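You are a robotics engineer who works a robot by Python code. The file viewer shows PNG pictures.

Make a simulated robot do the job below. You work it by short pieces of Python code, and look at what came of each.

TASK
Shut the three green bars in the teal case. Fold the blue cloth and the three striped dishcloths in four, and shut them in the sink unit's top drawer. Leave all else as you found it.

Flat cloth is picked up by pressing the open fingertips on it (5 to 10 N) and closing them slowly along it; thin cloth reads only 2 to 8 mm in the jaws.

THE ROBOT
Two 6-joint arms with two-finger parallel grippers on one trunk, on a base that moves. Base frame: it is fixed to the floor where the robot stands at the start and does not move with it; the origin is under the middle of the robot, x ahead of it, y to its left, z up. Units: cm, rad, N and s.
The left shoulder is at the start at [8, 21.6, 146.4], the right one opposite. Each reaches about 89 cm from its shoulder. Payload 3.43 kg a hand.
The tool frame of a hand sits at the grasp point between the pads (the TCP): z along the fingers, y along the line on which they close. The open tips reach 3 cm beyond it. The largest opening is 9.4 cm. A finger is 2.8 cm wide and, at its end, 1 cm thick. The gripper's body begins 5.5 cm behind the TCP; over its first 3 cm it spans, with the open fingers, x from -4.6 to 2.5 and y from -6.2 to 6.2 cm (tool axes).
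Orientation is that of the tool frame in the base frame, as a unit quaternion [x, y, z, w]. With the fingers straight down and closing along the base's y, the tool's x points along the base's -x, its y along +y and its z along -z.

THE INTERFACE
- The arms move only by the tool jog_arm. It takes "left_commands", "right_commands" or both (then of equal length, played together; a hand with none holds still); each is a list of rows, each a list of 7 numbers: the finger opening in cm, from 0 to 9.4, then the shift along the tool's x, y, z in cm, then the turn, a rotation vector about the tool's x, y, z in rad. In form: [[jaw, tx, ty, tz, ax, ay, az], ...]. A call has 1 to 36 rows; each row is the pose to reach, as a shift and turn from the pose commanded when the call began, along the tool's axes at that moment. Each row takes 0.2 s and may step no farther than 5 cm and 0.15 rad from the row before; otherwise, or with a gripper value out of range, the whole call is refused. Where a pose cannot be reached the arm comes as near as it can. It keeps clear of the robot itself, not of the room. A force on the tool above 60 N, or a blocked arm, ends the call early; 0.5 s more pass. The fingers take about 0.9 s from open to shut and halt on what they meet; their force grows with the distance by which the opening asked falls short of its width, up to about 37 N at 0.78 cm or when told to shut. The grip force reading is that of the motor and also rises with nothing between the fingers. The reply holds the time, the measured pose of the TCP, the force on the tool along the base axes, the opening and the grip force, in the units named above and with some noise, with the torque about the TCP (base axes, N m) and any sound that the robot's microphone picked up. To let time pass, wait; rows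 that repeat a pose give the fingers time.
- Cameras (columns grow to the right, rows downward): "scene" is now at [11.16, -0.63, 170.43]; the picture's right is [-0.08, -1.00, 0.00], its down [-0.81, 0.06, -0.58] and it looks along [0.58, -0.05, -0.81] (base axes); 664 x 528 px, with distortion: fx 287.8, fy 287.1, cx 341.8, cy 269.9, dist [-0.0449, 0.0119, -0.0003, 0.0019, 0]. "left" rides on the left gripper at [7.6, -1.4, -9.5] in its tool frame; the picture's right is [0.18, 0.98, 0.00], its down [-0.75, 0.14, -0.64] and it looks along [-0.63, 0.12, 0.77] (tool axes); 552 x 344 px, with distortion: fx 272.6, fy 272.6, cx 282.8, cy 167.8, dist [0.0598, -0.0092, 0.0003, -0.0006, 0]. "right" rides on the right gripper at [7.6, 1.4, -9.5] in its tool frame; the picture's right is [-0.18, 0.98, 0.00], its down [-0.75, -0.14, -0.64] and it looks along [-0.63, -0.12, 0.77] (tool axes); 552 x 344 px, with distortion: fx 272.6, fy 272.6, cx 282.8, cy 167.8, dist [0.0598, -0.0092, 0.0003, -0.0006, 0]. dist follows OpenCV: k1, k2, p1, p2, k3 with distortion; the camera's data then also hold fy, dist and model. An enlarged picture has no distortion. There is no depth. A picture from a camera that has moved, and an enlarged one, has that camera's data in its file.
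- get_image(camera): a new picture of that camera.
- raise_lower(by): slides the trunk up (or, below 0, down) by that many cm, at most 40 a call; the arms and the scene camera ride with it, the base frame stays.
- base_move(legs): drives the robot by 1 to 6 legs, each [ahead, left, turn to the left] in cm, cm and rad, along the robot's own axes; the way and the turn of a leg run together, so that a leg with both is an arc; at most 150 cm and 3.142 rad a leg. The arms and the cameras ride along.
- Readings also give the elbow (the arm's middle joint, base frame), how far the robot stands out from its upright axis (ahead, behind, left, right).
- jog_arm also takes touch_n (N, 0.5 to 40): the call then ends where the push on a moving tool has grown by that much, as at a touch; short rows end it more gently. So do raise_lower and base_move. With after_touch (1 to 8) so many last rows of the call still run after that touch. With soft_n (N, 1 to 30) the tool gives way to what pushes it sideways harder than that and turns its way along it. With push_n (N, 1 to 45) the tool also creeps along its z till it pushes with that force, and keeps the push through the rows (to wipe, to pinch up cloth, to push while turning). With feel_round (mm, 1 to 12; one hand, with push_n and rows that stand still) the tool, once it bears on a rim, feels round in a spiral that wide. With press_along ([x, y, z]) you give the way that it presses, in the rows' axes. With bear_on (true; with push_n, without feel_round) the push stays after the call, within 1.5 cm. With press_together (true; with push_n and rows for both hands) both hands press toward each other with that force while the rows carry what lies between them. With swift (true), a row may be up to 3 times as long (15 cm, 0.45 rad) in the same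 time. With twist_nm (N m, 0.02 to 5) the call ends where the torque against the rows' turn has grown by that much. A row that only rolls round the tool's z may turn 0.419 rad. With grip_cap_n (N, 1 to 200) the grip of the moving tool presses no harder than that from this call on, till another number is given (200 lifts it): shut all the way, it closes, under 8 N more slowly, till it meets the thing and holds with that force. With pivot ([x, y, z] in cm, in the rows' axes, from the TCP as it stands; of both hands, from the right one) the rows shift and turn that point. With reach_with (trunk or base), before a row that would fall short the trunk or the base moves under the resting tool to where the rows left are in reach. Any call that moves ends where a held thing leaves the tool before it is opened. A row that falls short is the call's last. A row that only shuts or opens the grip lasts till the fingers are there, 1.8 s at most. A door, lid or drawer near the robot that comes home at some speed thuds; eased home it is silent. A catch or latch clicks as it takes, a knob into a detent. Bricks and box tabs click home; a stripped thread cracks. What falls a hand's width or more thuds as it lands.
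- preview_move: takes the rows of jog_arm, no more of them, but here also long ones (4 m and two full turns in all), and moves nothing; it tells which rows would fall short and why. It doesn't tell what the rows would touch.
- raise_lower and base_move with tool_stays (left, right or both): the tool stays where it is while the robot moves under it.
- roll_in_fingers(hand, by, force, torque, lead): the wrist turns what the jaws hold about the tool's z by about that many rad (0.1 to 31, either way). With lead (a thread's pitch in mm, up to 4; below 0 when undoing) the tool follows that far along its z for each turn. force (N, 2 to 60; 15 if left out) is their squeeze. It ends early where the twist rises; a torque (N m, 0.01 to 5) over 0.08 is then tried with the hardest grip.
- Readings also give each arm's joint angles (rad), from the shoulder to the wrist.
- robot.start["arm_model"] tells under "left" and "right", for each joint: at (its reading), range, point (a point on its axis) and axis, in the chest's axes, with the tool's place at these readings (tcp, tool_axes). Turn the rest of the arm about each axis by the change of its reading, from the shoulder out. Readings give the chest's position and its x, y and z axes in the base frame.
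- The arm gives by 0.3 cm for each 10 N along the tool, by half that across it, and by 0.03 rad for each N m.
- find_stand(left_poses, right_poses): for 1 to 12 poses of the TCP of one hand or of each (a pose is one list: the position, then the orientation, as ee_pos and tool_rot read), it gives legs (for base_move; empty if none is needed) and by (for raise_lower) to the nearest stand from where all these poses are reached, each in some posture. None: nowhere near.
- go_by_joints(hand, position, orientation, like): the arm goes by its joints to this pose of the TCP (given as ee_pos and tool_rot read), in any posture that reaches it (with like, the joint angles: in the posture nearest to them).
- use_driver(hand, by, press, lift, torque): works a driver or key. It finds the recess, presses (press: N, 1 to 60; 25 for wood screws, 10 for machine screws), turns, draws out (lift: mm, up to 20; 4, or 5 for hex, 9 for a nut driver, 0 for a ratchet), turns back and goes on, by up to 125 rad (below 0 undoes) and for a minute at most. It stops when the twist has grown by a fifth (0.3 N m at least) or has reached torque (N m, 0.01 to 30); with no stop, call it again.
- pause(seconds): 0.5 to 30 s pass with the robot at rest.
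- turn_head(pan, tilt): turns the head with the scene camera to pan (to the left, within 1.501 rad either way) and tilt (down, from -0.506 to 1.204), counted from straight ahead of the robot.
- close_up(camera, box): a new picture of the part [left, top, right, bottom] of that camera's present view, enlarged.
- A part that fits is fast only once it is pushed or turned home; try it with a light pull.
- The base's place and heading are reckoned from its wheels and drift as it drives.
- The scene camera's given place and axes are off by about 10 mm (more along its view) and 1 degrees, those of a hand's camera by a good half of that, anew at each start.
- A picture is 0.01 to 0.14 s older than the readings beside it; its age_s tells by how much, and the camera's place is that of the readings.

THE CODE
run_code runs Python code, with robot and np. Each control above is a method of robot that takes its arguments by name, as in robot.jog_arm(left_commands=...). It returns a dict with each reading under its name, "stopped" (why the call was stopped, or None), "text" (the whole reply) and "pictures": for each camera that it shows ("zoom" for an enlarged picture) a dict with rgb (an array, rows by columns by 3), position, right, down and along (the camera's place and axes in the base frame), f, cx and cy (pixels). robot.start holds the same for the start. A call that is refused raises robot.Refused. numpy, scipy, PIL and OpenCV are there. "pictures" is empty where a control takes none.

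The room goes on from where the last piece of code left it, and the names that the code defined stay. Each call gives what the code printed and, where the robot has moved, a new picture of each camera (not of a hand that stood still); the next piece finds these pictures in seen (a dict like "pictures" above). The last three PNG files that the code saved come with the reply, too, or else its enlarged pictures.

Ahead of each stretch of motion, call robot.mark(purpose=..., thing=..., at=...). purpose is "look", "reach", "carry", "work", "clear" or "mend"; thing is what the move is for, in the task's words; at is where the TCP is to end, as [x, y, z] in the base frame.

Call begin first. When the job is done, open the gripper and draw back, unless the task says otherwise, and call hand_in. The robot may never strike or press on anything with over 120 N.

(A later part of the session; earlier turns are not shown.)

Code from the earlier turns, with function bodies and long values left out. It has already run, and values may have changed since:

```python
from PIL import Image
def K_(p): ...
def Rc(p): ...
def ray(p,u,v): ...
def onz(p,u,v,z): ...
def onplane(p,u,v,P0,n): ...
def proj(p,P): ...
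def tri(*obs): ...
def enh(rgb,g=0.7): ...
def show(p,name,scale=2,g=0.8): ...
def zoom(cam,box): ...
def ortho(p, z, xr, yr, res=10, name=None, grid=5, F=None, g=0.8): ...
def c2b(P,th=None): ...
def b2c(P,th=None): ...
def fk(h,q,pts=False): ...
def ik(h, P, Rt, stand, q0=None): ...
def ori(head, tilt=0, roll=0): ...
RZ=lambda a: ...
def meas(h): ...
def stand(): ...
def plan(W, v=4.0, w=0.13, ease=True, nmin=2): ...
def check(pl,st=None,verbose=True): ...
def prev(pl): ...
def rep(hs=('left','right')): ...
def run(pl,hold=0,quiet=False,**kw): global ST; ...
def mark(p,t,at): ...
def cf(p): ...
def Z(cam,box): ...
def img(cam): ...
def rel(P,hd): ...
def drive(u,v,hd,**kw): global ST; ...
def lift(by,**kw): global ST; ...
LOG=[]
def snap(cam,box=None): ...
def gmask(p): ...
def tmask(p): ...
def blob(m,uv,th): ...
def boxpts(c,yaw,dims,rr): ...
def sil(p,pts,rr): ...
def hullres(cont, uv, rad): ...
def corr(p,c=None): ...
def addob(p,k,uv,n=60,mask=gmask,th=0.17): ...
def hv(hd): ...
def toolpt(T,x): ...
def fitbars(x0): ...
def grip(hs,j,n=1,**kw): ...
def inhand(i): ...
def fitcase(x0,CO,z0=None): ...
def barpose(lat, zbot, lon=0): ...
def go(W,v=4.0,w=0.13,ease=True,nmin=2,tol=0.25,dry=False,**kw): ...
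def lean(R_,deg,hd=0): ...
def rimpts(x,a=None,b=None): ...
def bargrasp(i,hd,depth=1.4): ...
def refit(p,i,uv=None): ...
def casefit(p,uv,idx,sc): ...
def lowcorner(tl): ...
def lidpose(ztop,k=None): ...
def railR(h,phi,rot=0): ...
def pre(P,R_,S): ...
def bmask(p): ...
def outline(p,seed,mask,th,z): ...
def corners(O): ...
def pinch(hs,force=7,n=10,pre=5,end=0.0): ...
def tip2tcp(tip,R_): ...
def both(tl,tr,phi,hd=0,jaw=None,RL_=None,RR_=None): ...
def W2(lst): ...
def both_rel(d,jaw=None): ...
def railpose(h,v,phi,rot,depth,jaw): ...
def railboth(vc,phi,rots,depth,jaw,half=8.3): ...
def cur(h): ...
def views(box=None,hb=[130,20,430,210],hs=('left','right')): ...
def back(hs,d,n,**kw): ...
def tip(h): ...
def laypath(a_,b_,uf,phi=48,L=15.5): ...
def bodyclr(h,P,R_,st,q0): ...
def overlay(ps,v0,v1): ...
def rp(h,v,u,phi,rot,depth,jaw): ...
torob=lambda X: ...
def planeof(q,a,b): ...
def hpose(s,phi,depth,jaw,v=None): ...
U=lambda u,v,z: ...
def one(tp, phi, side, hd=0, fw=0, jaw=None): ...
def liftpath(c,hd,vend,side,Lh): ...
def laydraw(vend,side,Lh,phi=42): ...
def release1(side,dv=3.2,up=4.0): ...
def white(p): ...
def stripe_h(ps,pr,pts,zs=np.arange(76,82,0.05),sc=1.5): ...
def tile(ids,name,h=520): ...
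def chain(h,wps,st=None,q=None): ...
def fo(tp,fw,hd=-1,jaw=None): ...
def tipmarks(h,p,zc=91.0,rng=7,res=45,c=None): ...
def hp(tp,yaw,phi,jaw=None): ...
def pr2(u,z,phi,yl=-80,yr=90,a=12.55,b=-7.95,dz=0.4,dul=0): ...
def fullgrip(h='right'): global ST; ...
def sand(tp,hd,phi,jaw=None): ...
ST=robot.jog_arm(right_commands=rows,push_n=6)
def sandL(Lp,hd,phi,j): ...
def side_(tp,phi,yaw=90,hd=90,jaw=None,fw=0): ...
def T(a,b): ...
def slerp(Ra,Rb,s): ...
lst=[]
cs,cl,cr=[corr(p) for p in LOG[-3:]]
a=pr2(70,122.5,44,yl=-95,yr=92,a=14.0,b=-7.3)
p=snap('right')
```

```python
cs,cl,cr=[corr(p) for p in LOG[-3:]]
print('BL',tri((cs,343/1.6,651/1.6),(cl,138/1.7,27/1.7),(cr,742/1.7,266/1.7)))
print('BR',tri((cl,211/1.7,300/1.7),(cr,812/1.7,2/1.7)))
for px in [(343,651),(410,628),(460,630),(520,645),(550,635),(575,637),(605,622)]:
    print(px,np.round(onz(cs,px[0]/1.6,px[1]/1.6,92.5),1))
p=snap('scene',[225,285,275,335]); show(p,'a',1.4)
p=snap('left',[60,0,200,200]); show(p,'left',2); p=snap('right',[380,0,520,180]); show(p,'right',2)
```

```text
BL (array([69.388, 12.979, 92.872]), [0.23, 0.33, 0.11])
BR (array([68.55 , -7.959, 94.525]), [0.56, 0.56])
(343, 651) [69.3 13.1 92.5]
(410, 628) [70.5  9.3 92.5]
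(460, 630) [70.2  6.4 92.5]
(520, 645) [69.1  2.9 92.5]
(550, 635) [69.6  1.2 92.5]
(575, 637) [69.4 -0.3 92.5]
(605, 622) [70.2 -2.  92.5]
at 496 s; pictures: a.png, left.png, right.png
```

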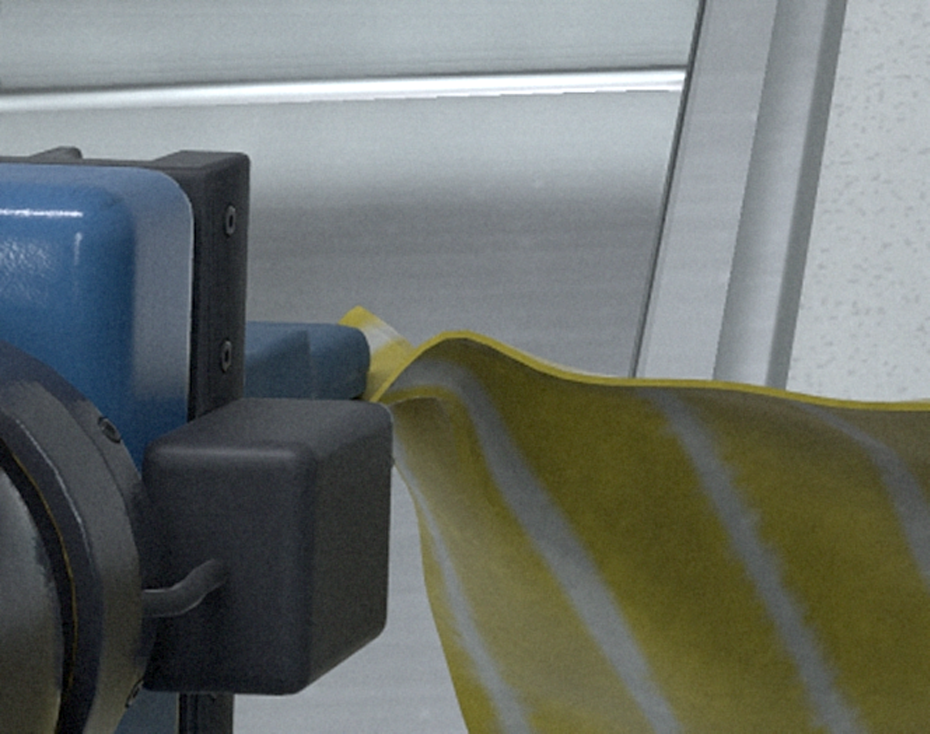

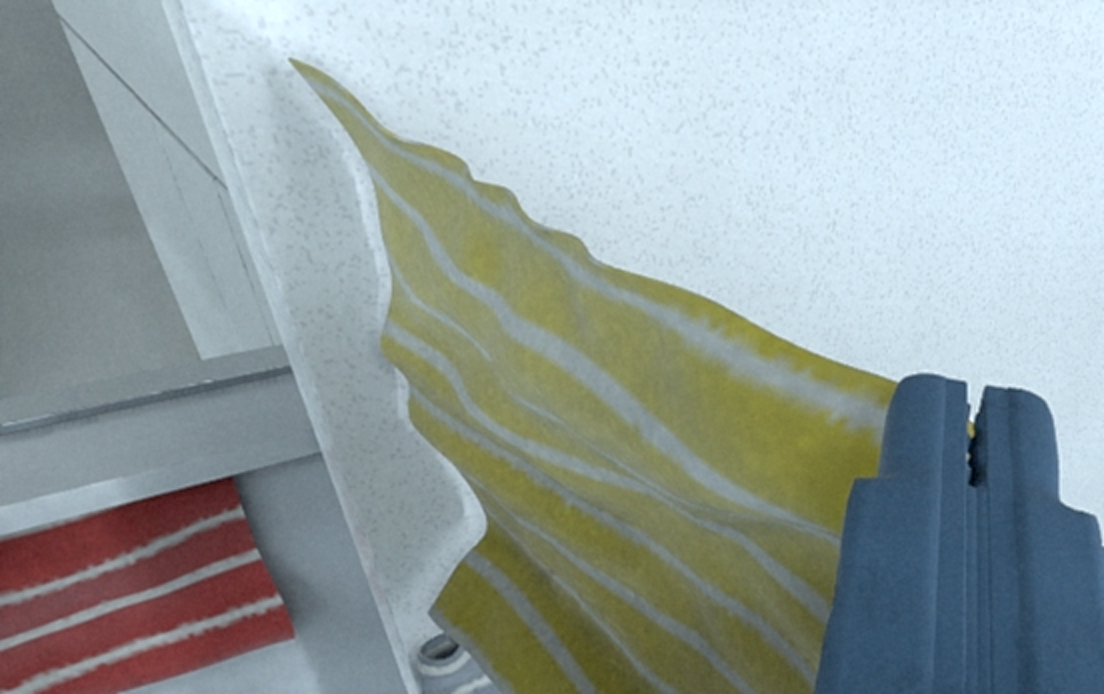

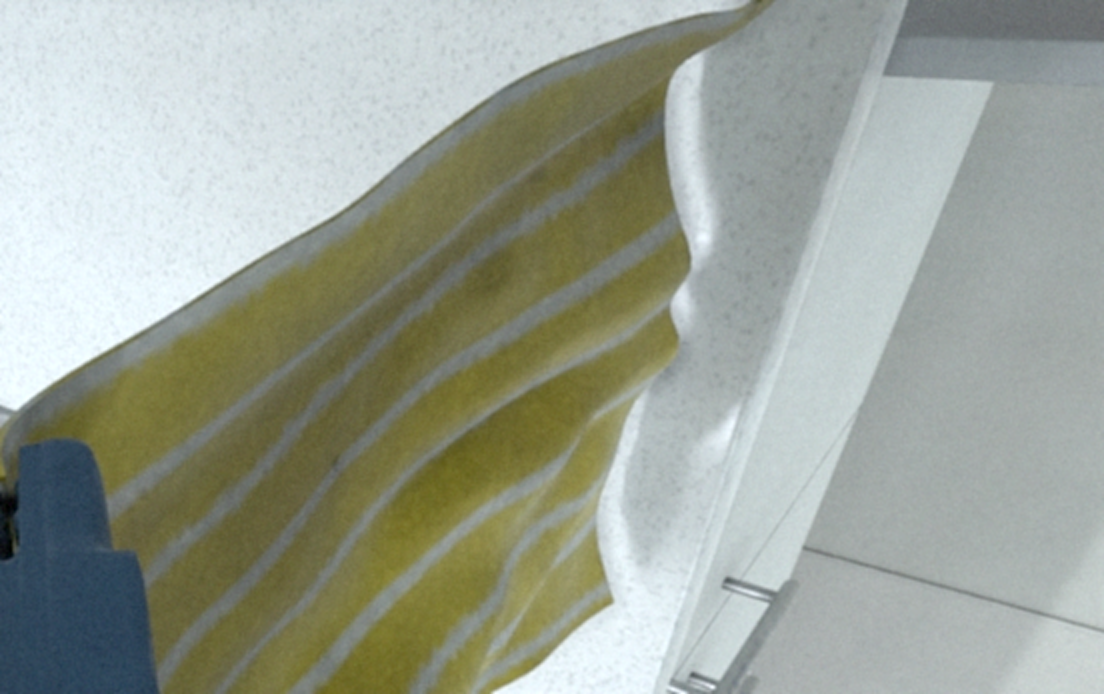

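```python
K=dict(yl=-95,yr=92,a=14.0,b=-7.3,dz=1.0)
lst=[pr2(71.9,119.9,44,**K),pr2(75.1,117.3,43,**K),pr2(79.9,113.3,42,**K),pr2(85.4,108.3,41,**K),pr2(90.1,103.9,40,**K)]
go(W2(lst),v=2.0,dry=True)
mark('work','yellow striped dishcloth',lst[-1][1][0])
go(W2(lst),v=2.0)
p=snap('scene',[235,255,375,395]); show(p,'a',1.6)
p=snap('left'); show(p,'left',1.7); p=snap('right'); show(p,'right',1.7)
```

```text
left n 16 err 0.00 row 15 wrist min -1.80 max -1.14 elbow 1.48..2.50 q end [-0.073  0.354  0.     1.479 -0.008 -1.136 -1.646]
right n 16 err 0.00 row 15 wrist min -1.84 max -1.14 elbow 1.36..2.33 q end [-0.379  0.412  0.     1.36  -0.306 -1.141 -1.128]
left rows 16 ik err 0.00 max dq 0.09 q end [-0.073  0.354  0.     1.479 -0.008 -1.136 -1.646] elbow [ 43.367  14.354 117.706] arm low over counter 120.5 cam low 114.4
right rows 16 ik err 0.00 max dq 0.09 q end [-0.379  0.412  0.     1.36  -0.306 -1.141 -1.128] elbow [ 46.188 -20.874 118.687] arm low over counter 120.3 cam low 113.1
every row is in reach
left P [ 88.123  13.963 106.73 ] z [ 0.648 -0.    -0.762] F [0.873 1.081 2.6  ] open 0.09 grip 37.1 q [-0.073  0.349  0.     1.487 -0.009 -1.131 -1.642]
right P [ 88.103  -7.306 105.64 ] z [ 0.644  0.004 -0.765] F [-2.725  2.033  2.2  ] open 0.21 grip 37.0 q [-0.379  0.407  0.     1.367 -0.304 -1.14  -1.127]
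stand [ 20.701  -7.479   0.062 150.39 ] stopped: None t 500.0 []
at 500 s; pictures: scene, right, left, a.png, left.png, right.png
```

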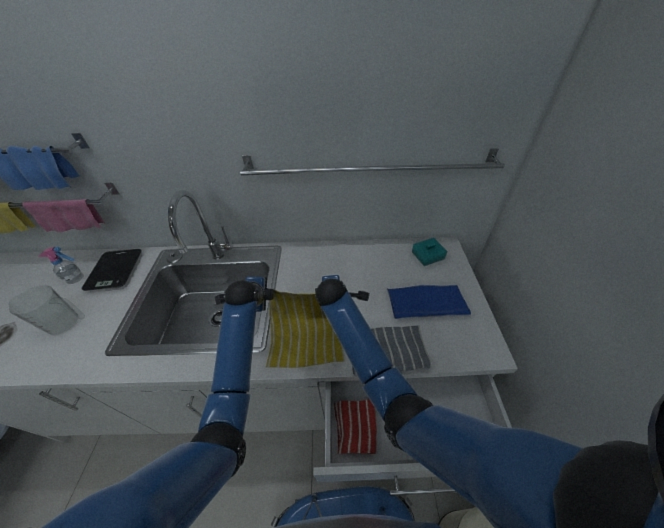

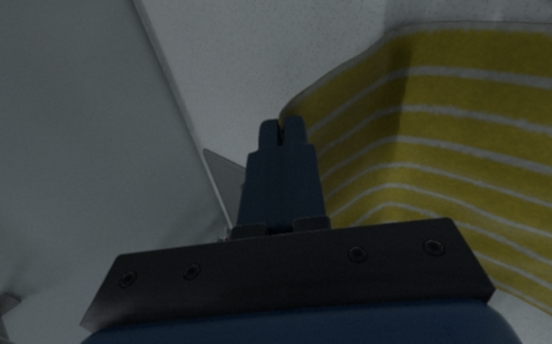

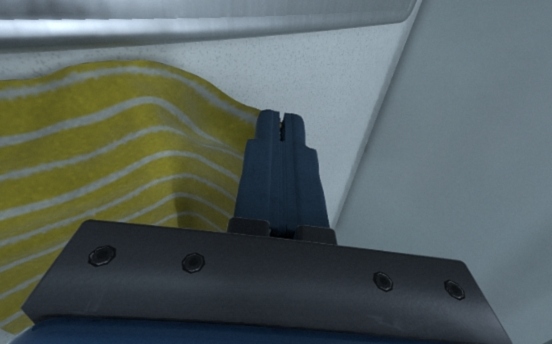

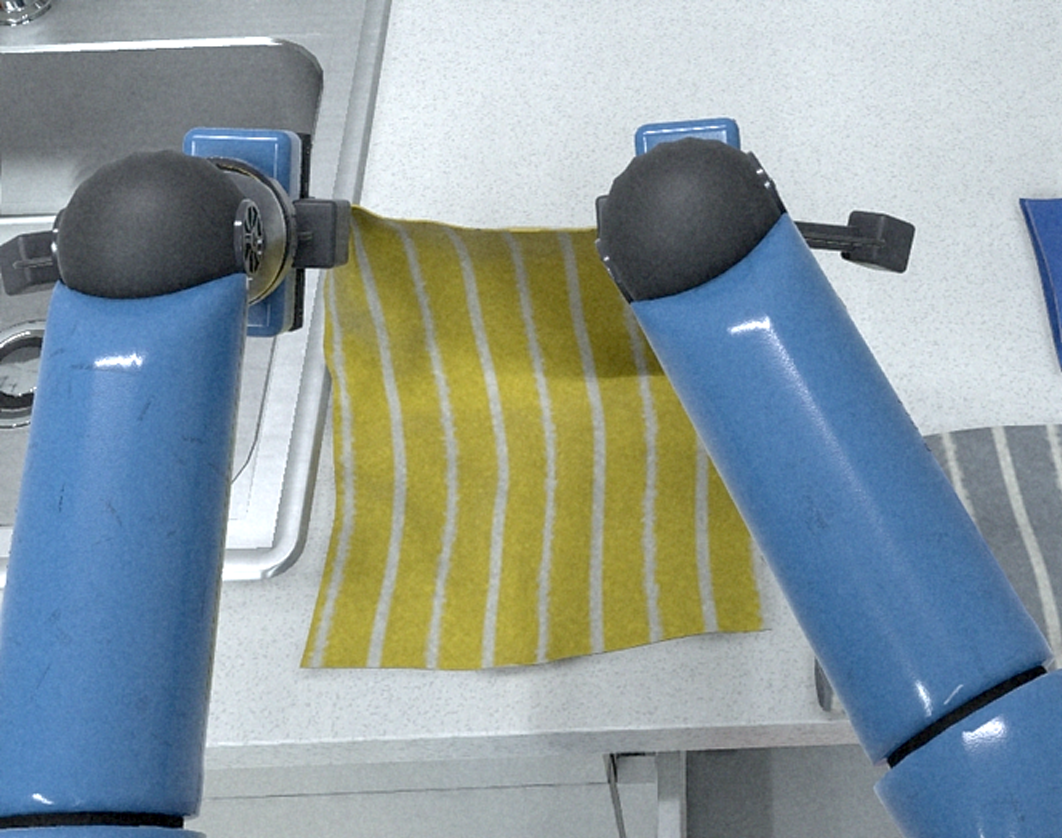

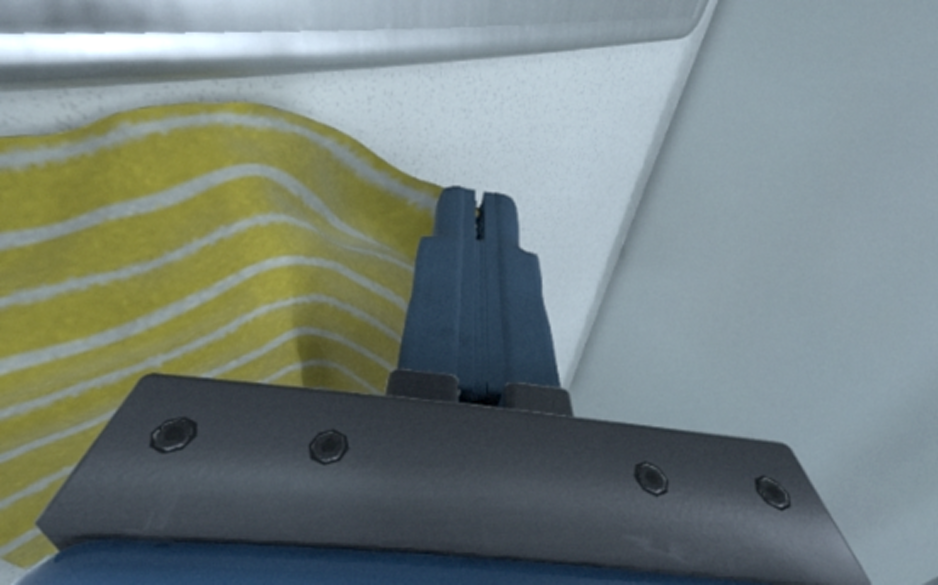

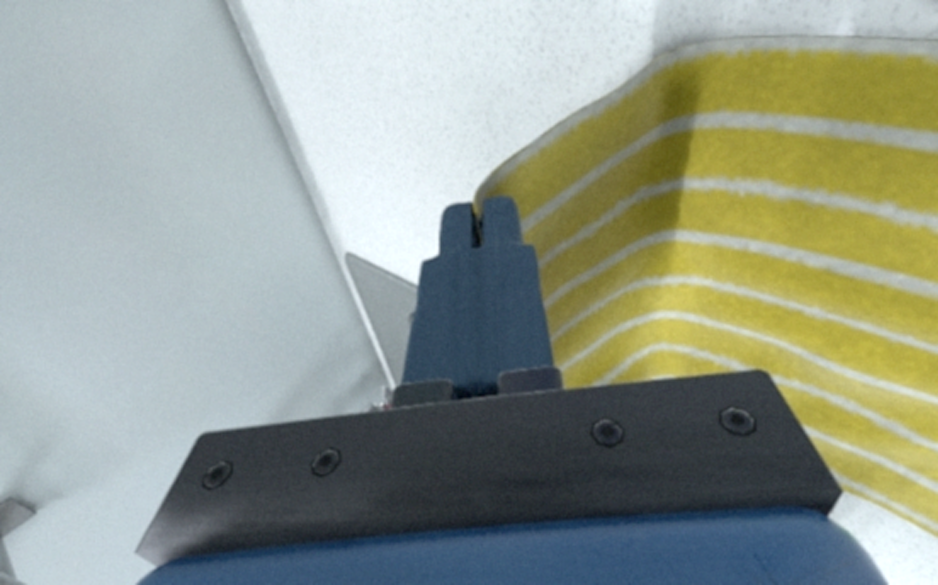

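```python
cs,cl,cr=[corr(p) for p in LOG[-3:]]
for n,px in dict(BL=(301,667),mid=(520,665),BR=(770,629),Lbend=(330,380),Ledge=(332,470)).items(): print(n,np.round(onz(cs,px[0]/1.6,px[1]/1.6,91.1),1))
print('right edge',[np.round(onz(cr,x/1.7,y/1.7,91.1),1) for x,y in [(937,40),(800,37),(700,42)]])
print('left edge',[np.round(onz(cl,x/1.7,y/1.7,91.1),1) for x,y in [(0,136),(100,120),(200,102)]])
print(tip('left'),tip('right'))
```

```text
BL [71.  14.3 91.1]
mid [70.4  2.9 91.1]
BR [ 71.7 -10.1  91.1]
Lbend [88.5 14.8 91.1]
Ledge [82.5 14.  91.1]
right edge [array([ 81. , -10.1,  91.1]), array([ 84.7, -10.2,  91.1]), array([ 88.1, -10. ,  91.1])]
left edge [array([80.3, 13.5, 91.1]), array([83.1, 13.7, 91.1]), array([86.5, 14. , 91.1])]
[ 90.1  14.  104.4] [ 90.1  -7.3 103.4]
at 500 s; pictures: none, as the robot has not moved
```

```python
def PR(u,z,phi,a,b,dz,dul): return pr2(u,z,phi,yl=-95,yr=92,a=a,b=b,dz=dz,dul=dul)
lst=[PR(86,103.7,39,13.9,-7.6,0.9,0),PR(79.6,99.3,37,13.7,-8.0,0.5,-0.7),PR(75.6,95.3,36,13.6,-8.2,0.2,-1.2),PR(73.0,92.5,35,13.6,-8.3,0,-1.5)]
go(W2(lst),v=2.0,dry=True)
mark('work','yellow striped dishcloth',lst[-1][1][0])
go(W2(lst),v=2.0)
p=snap('scene',[235,275,375,395]); show(p,'a',1.6)
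p=snap('left'); show(p,'left',1.7); p=snap('right'); show(p,'right',1.7)
```

```text
left n 13 err 0.00 row 0 wrist min -1.21 max -1.01 elbow 1.50..1.77 q end [-0.092 -0.135  0.     1.751 -0.021 -1.006 -1.622]
right n 13 err 0.00 row 12 wrist min -1.24 max -1.11 elbow 1.38..1.63 q end [-0.539  0.006  0.     1.605 -0.369 -1.115 -0.926]
left rows 13 ik err 0.00 max dq 0.07 q end [-0.092 -0.135  0.     1.751 -0.021 -1.006 -1.622] elbow [ 26.139  14.568 113.998] arm low over counter 117.2 cam low 103.1
right rows 13 ik err 0.00 max dq 0.07 q end [-0.539  0.006  0.     1.605 -0.369 -1.115 -0.926] elbow [ 33.224 -26.301 114.187] arm low over counter 115.5 cam low 102.9
every row is in reach
left P [69.709 13.599 94.99 ] z [ 0.576 -0.001 -0.818] F [ 2.99  -0.961  2.2  ] open 0.09 grip 36.8 q [-0.093 -0.14   0.     1.756 -0.021 -1.002 -1.621]
right P [71.19  -8.243 95.   ] z [ 0.57   0.006 -0.822] F [-2.399  2.186  1.8  ] open 0.21 grip 37.0 q [-0.538  0.002  0.     1.611 -0.361 -1.115 -0.93 ]
stand [ 20.71   -7.481   0.062 150.39 ] stopped: None t 503.2 []
at 503 s; pictures: scene, right, left, a.png, left.png, right.png
```

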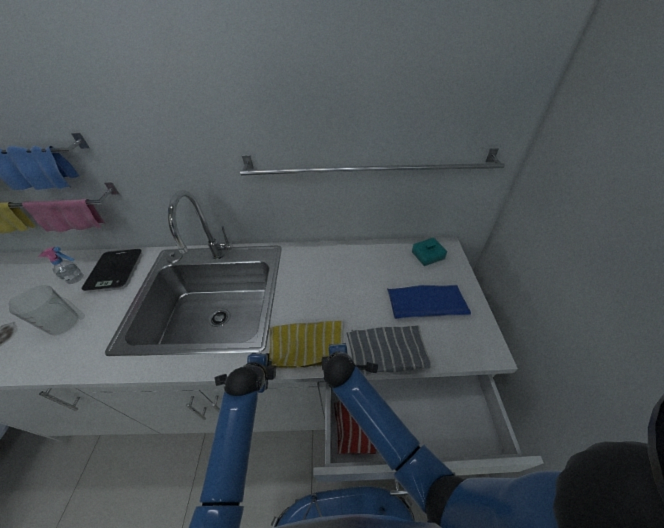

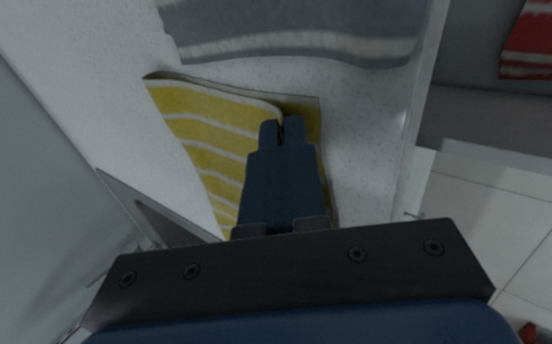

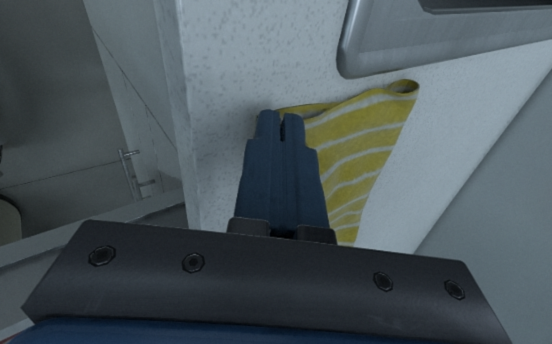

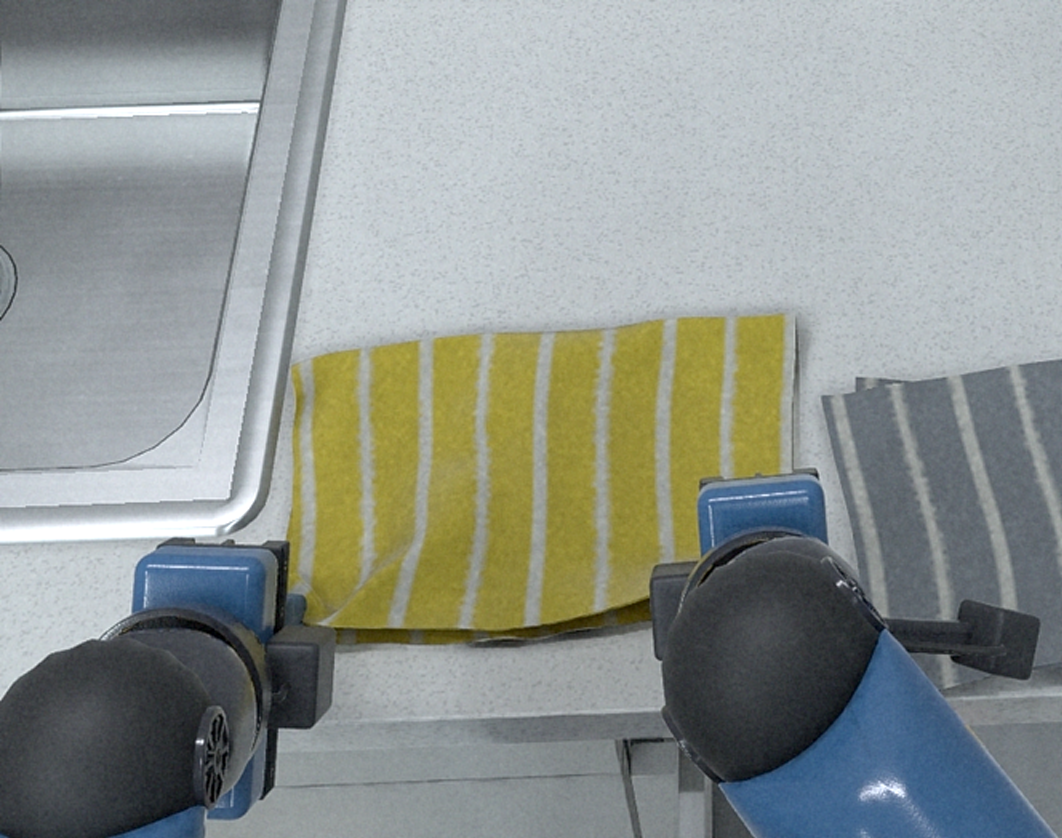

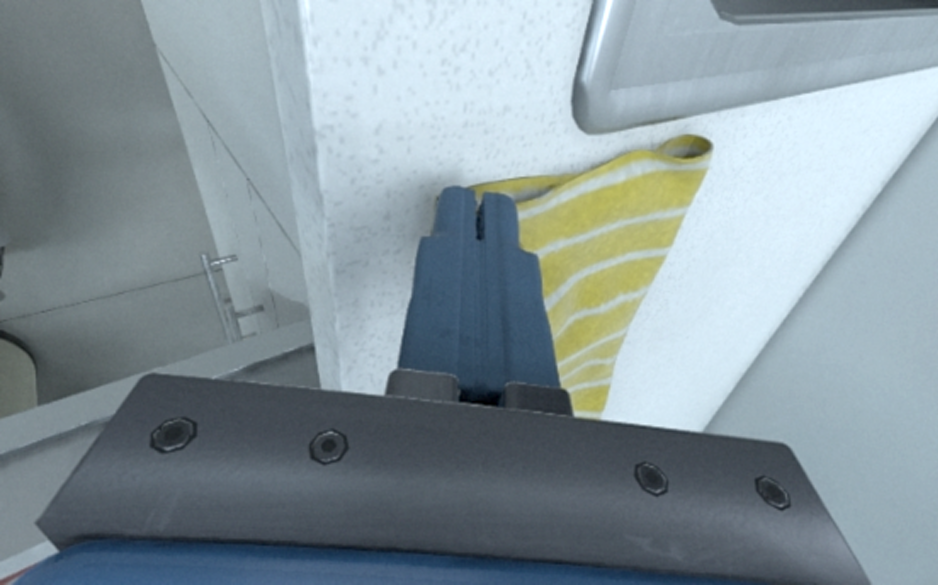

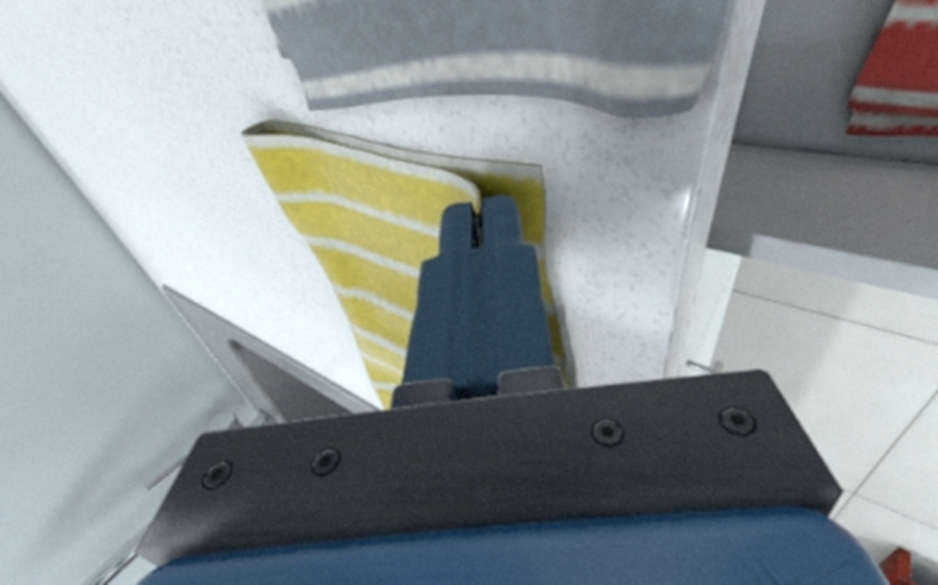

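```python
PL,RL=cur('left'); PRr,RR=cur('right')
mark('clear','yellow striped dishcloth',PRr+[-5,0,9])
grip(['left','right'],2.4,n=3,quiet=True)
Lp=hp([63.5,20,110],-95,35,2.4)
lst=[((PL+[-1.4,0.2,1.0],None,2.4),(PRr+[-1.5,0,0.9],None,2.4)),
     ((PL+[-3.4,1.5,4.0],None,2.4),(PRr+[-3.4,0,3.6],None,2.6)),
     (Lp,(PRr+[-5,-1,9],None,3.0))]
go(W2(lst),v=2.2)
p=snap('scene',[250,275,450,395]); show(p,'a',1.9)
p=snap('right'); show(p,'right',1.7)
```

```text
left P [ 61.761  19.997 112.48 ] z [ 0.576 -0.001 -0.818] F [-0.288 -0.563  1.4  ] open 2.39 grip 0.0 q [ 0.176 -0.241  0.     2.414  0.136 -1.571 -1.852]
right P [ 66.213  -9.245 103.93 ] z [ 0.569 -0.001 -0.822] F [-3.77  3.81  0.6 ] open 3.1 grip 0.0 q [-0.604 -0.103  0.     2.005 -0.365 -1.414 -0.976]
stand [ 20.712  -7.471   0.062 150.39 ] stopped: None t 506.9 []
at 507 s; pictures: scene, right, left, a.png, right.png
```

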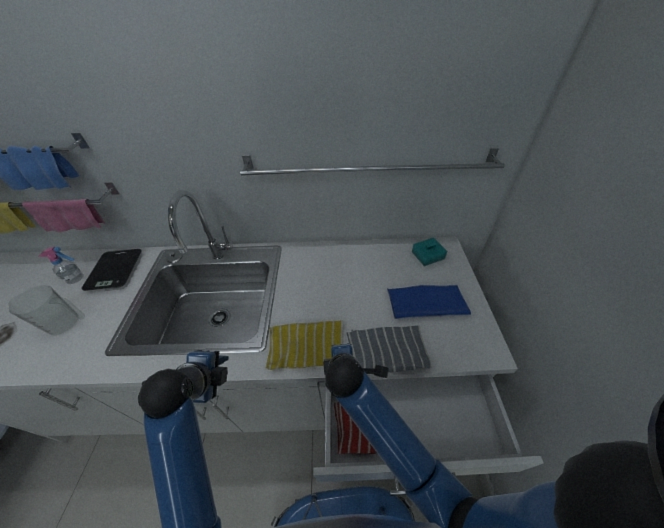

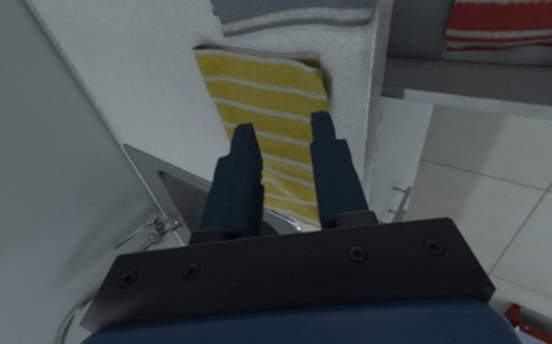

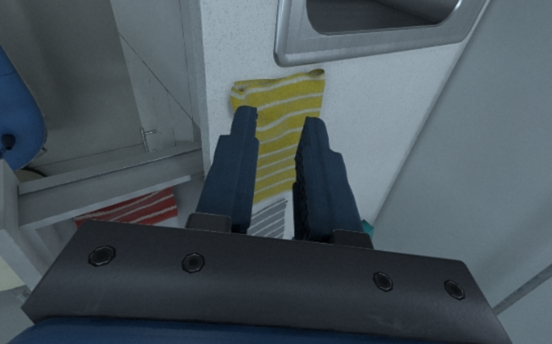

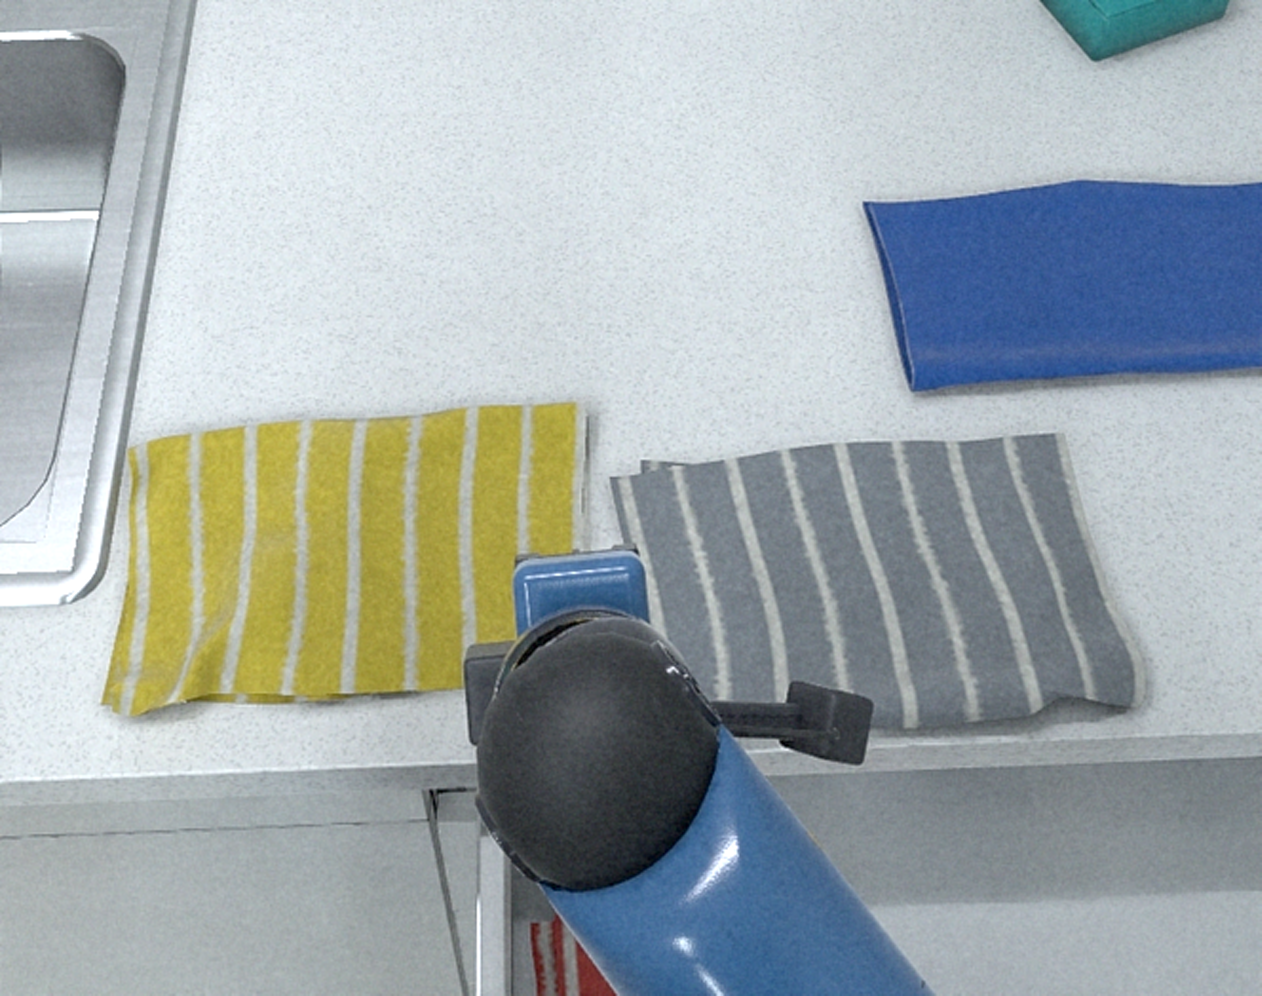

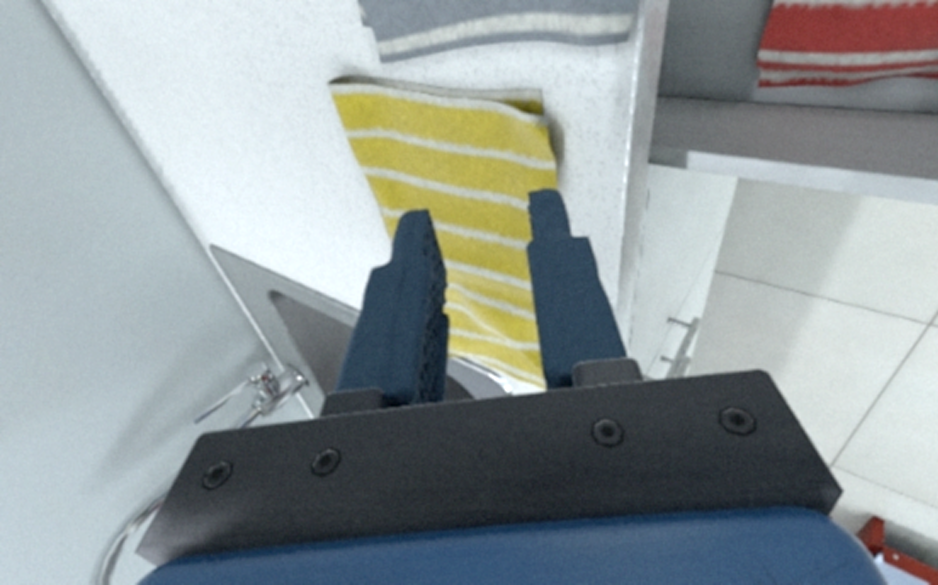

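```python
cs=corr(LOG[-2])
im=ortho(cs,91.2,(64,90),(-40,18),res=21,name='a',grid=2)
p=snap('right',[170,0,400,110]); 
im=ortho(corr(p),91.2,(64,88),(-18,-4),res=36,name='right',grid=2)
p=snap('left',[210,50,350,130]); 
im=ortho(corr(p),91.2,(66,88),(6,20),res=36,name='left',grid=2)
```

```text
at 507 s; pictures: a.png, right.png, left.png
```

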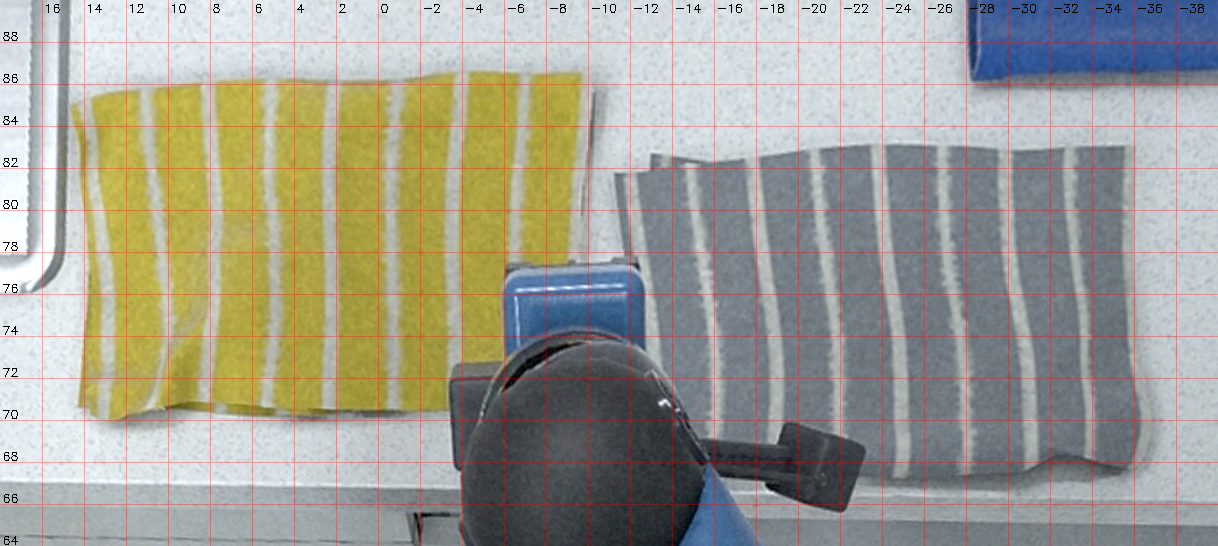

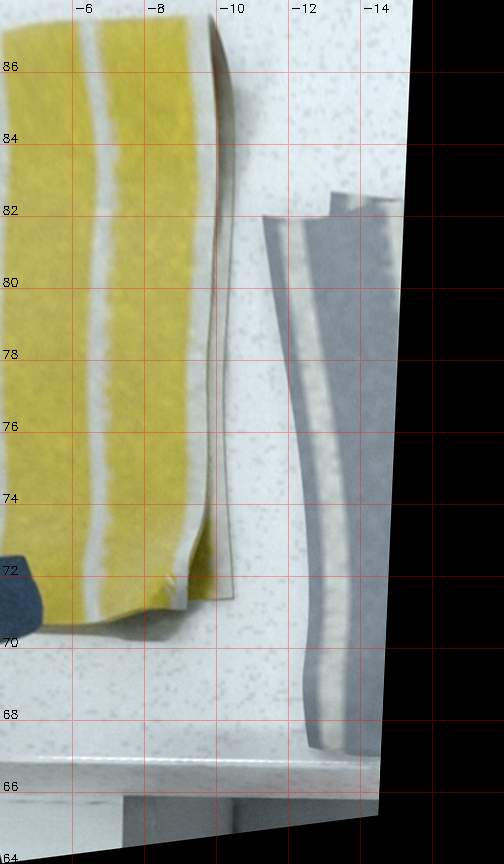

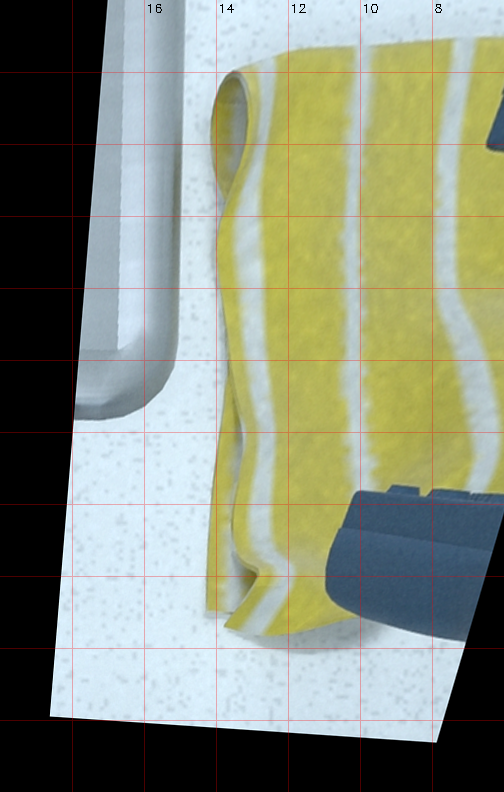

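```python
print(ST['text'][-900:])
wps=[one([75,-14.4,95],5.5,-1,2),one([75,-14.4,91.2],5.5,-1,2),one([75,-16,96],12,-1,2),one([74.5,-24,106],18,-1,0,fw=5),one([73,-33,113.5],22,-1,0,fw=12),
     one([64,-39,113],25,-1,0,fw=20),one([57,-42,106],28,-1,0,fw=10),one([56.4,-43,99],30,-1,-1,fw=0),one([56.4,-50,91],30,-1,-1),one([56.4,-55.5,85],25,-1,-1),one([56.4,-50,82],25,-1,-1),one([56.4,-46.5,77.8],20,-1,-1)]
chain('right',wps)
```

```text
0.07]
left_opening: 2.39
left_finger_force: 0.0
left_joint angles: [0.176, -0.241, 0.0, 2.414, 0.136, -1.571, -1.852]
left_elbow: [20.2, 16.6, 114.3]
right_ee_pos: [66.85, 0.82, 103.93]
right_tool_rot: [0.735, -0.608, 0.199, -0.222]
right_contact_force: [-4.3, 3.2, 0.6]
right_ft_torque: [-0.28, -0.32, -0.3]
right_opening: 3.1
right_finger_force: 0.0
right_joint angles: [-0.604, -0.103, 0.0, 2.005, -0.365, -1.414, -0.976]
right_elbow: [33.9, -23.7, 114.0]
left joints allow a turn about the tool's z of: [1.047, -4.712]
right joints allow a turn about the tool's z of: [3.84, -1.92]
trunk travel left (down, up): [-83.5, 0.5]
robot x, y, heading: [21.65, -4.07, 0.215]
stands out: [49.0, 38.0, 36.0, 35.0]
chest position: [21.6, -4.27, 150.39]
chest axes: [[0.9775, 0.2111, -0.0002], [-0.2111, 0.9775, 0.0], [0.0002, 0.0001, 1.0]]
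head pan, tilt: [-0.12, 0.82]
stops so far: 1, the hardest at 60 N
[ 75.  -14.1  98. ] err 0.00 [-0.29  0.35  0.    1.36 -0.09 -1.74  0.3 ]
[ 75.  -14.1  94.2] err 0.00 [-0.29  0.35  0.    1.24 -0.09 -1.62  0.31]
[ 75.  -15.4  98.9] err 0.00 [-0.31  0.36  0.    1.37 -0.2  -1.79  0.3 ]
[ 74.2 -23.1 108.8] err 0.31 [-0.21  0.29  0.    1.76 -0.36 -2.01  0.09]
[ 72.4 -31.9 116.2] err 1.29 [-0.05  0.21  0.    2.08 -0.46 -2.01 -0.2 ]
[ 63.  -37.8 115.6] err 0.00 [ 0.11 -0.09  0.    2.42 -0.41 -1.9  -0.34]
[ 56.5 -40.6 108.6] err 0.00 [ 0.18 -0.28  0.    2.35 -0.47 -1.79 -0.33]
[ 56.4 -41.5 101.6] err 0.00 [ 0.16 -0.23  0.    2.08 -0.53 -1.77 -0.21]
[ 56.4 -48.5  93.6] err 0.00 [ 0.41 -0.2   0.    1.8  -0.5  -1.43 -0.31]
[ 56.4 -54.2  87.7] err 0.00 [ 0.63 -0.09  0.    1.53 -0.39 -1.23 -0.46]
[ 56.4 -48.7  84.7] err 0.00 [ 0.47 -0.13  0.    1.48 -0.43 -1.2  -0.26]
[ 56.4 -45.5  80.6] err 0.00 [ 0.42 -0.11  0.    1.34 -0.36 -1.14 -0.2 ]
at 507 s; pictures: none, as the robot has not moved
```

```python
mark('reach','grey striped dishcloth',[75,-14.1,94.2])
a=one([75,-14.4,92.6],5.5,-1,2,jaw=5.0)
mid=(None,None,None)
P0,R0=cur('right')
Rm=slerp(R0,a[1],0.6)
go({'right':[(tip2tcp([73.3,-13,99.5],Rm),Rm,4.5),one([75,-14.4,95.5],5.5,-1,2,jaw=5.0),a]},v=2.5,w=0.14)
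p=snap('right',[170,40,400,200]); show(p,'right',1.8)
Image.fromarray(tipmarks('right',p,91.2,rng=8,res=45)).save('a.png')
p=snap('left'); show(p,'left',1.7)
```

```text
right P [ 74.875 -14.073  95.5  ] z [-0.003 -0.098 -0.995] F [-1.992  0.202  1.3  ] open 4.81 grip 0.0 q [-0.29   0.349  0.     1.285 -0.093 -1.67   0.304]
stand [ 20.722  -7.472   0.062 150.39 ] stopped: None t 511.1 []
at 511 s; pictures: scene, right, right.png, a.png, left.png
```

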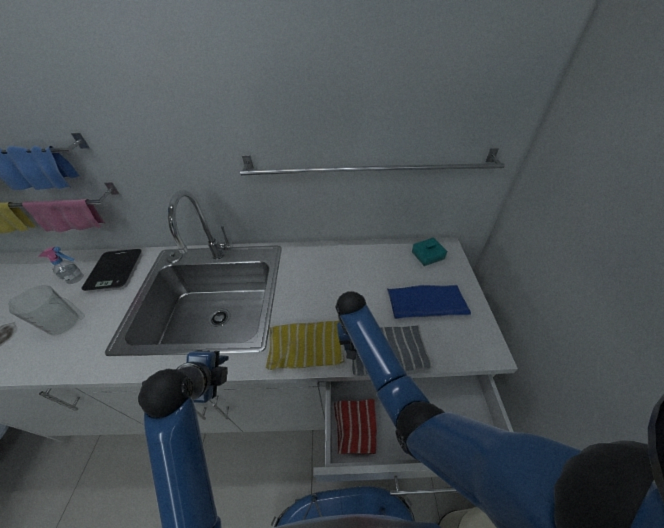

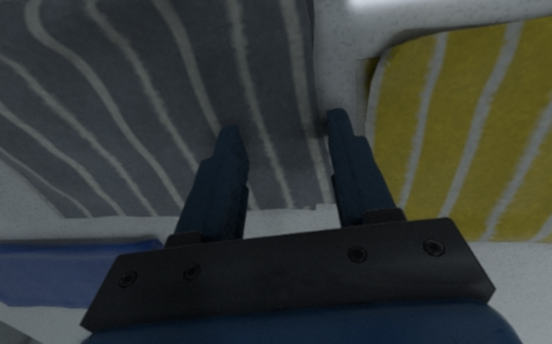

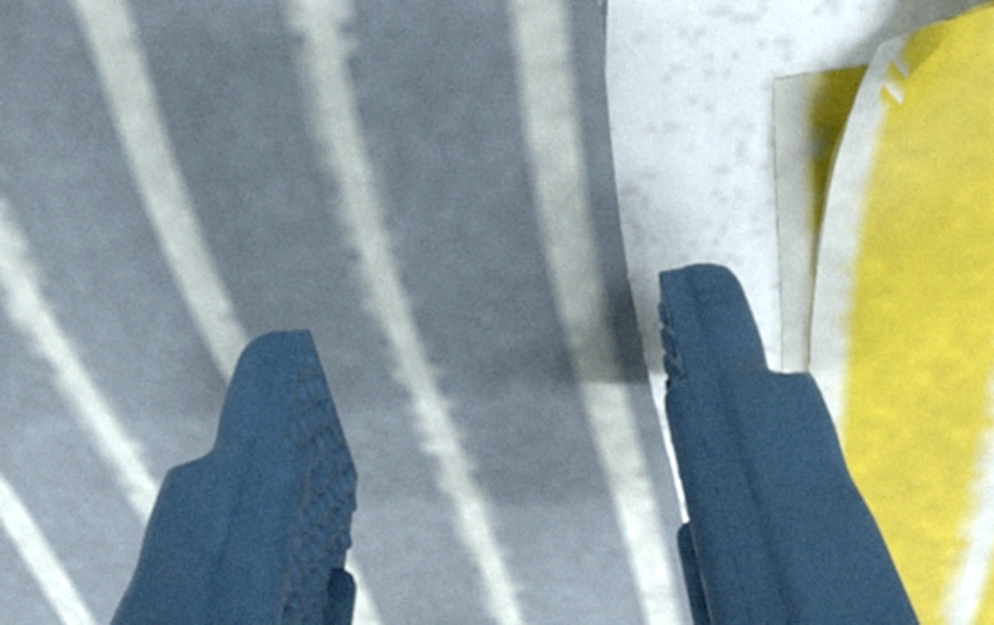

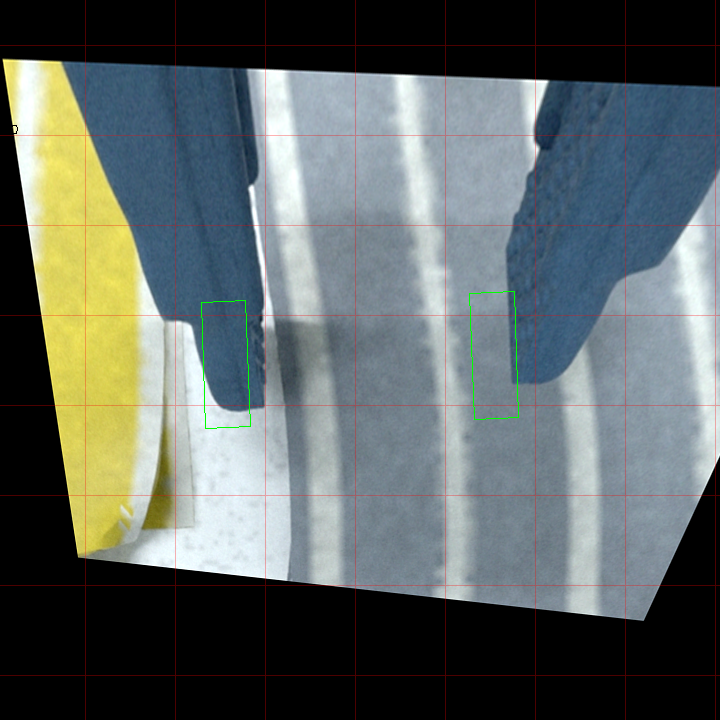

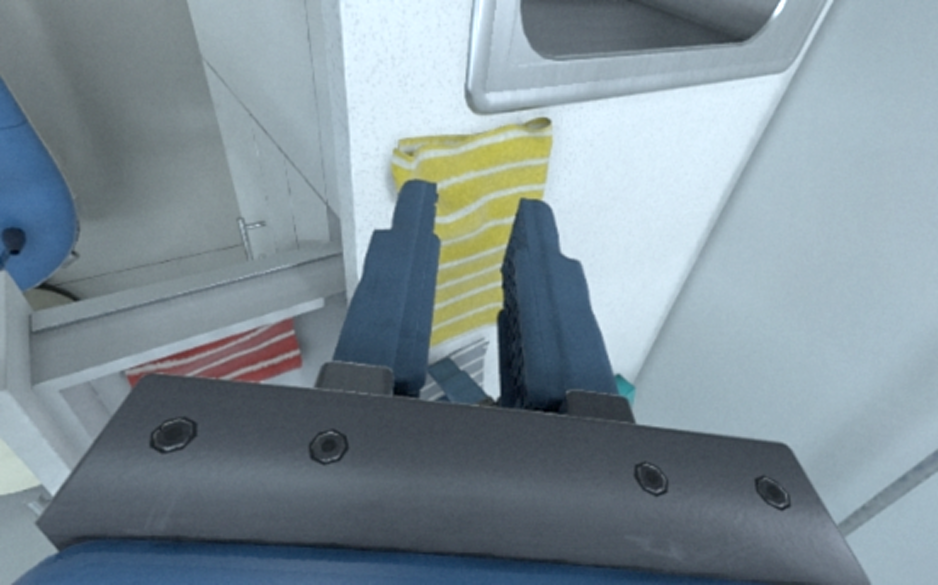

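```python
p=snap('scene',[320,385,400,470]); show(p,'red',1.6)
go({'right':[one([75,-14.45,91.35],5.5,-1,2,jaw=5.0)]},v=0.6,quiet=True)
pinch(['right'],force=8,n=10,pre=5)
print(tip('right'))
p=snap('right',[170,40,400,200]); show(p,'right',1.8)
p=snap('left',[225,170,315,240]); show(p,'left',1.7)
```

```text
right P [ 74.985 -14.151  94.22 ] z [ 0.    -0.092 -0.996] F [-2.375  1.676  7.4  ] open 0.23 grip 37.1 q [-0.284  0.354  0.     1.236 -0.086 -1.621  0.314]
stand [ 20.615  -7.446   0.062 150.39 ] stopped: None t 517.4 []
[ 74.986 -14.427  91.233]
at 517 s; pictures: scene, right, red.png, right.png, left.png
```

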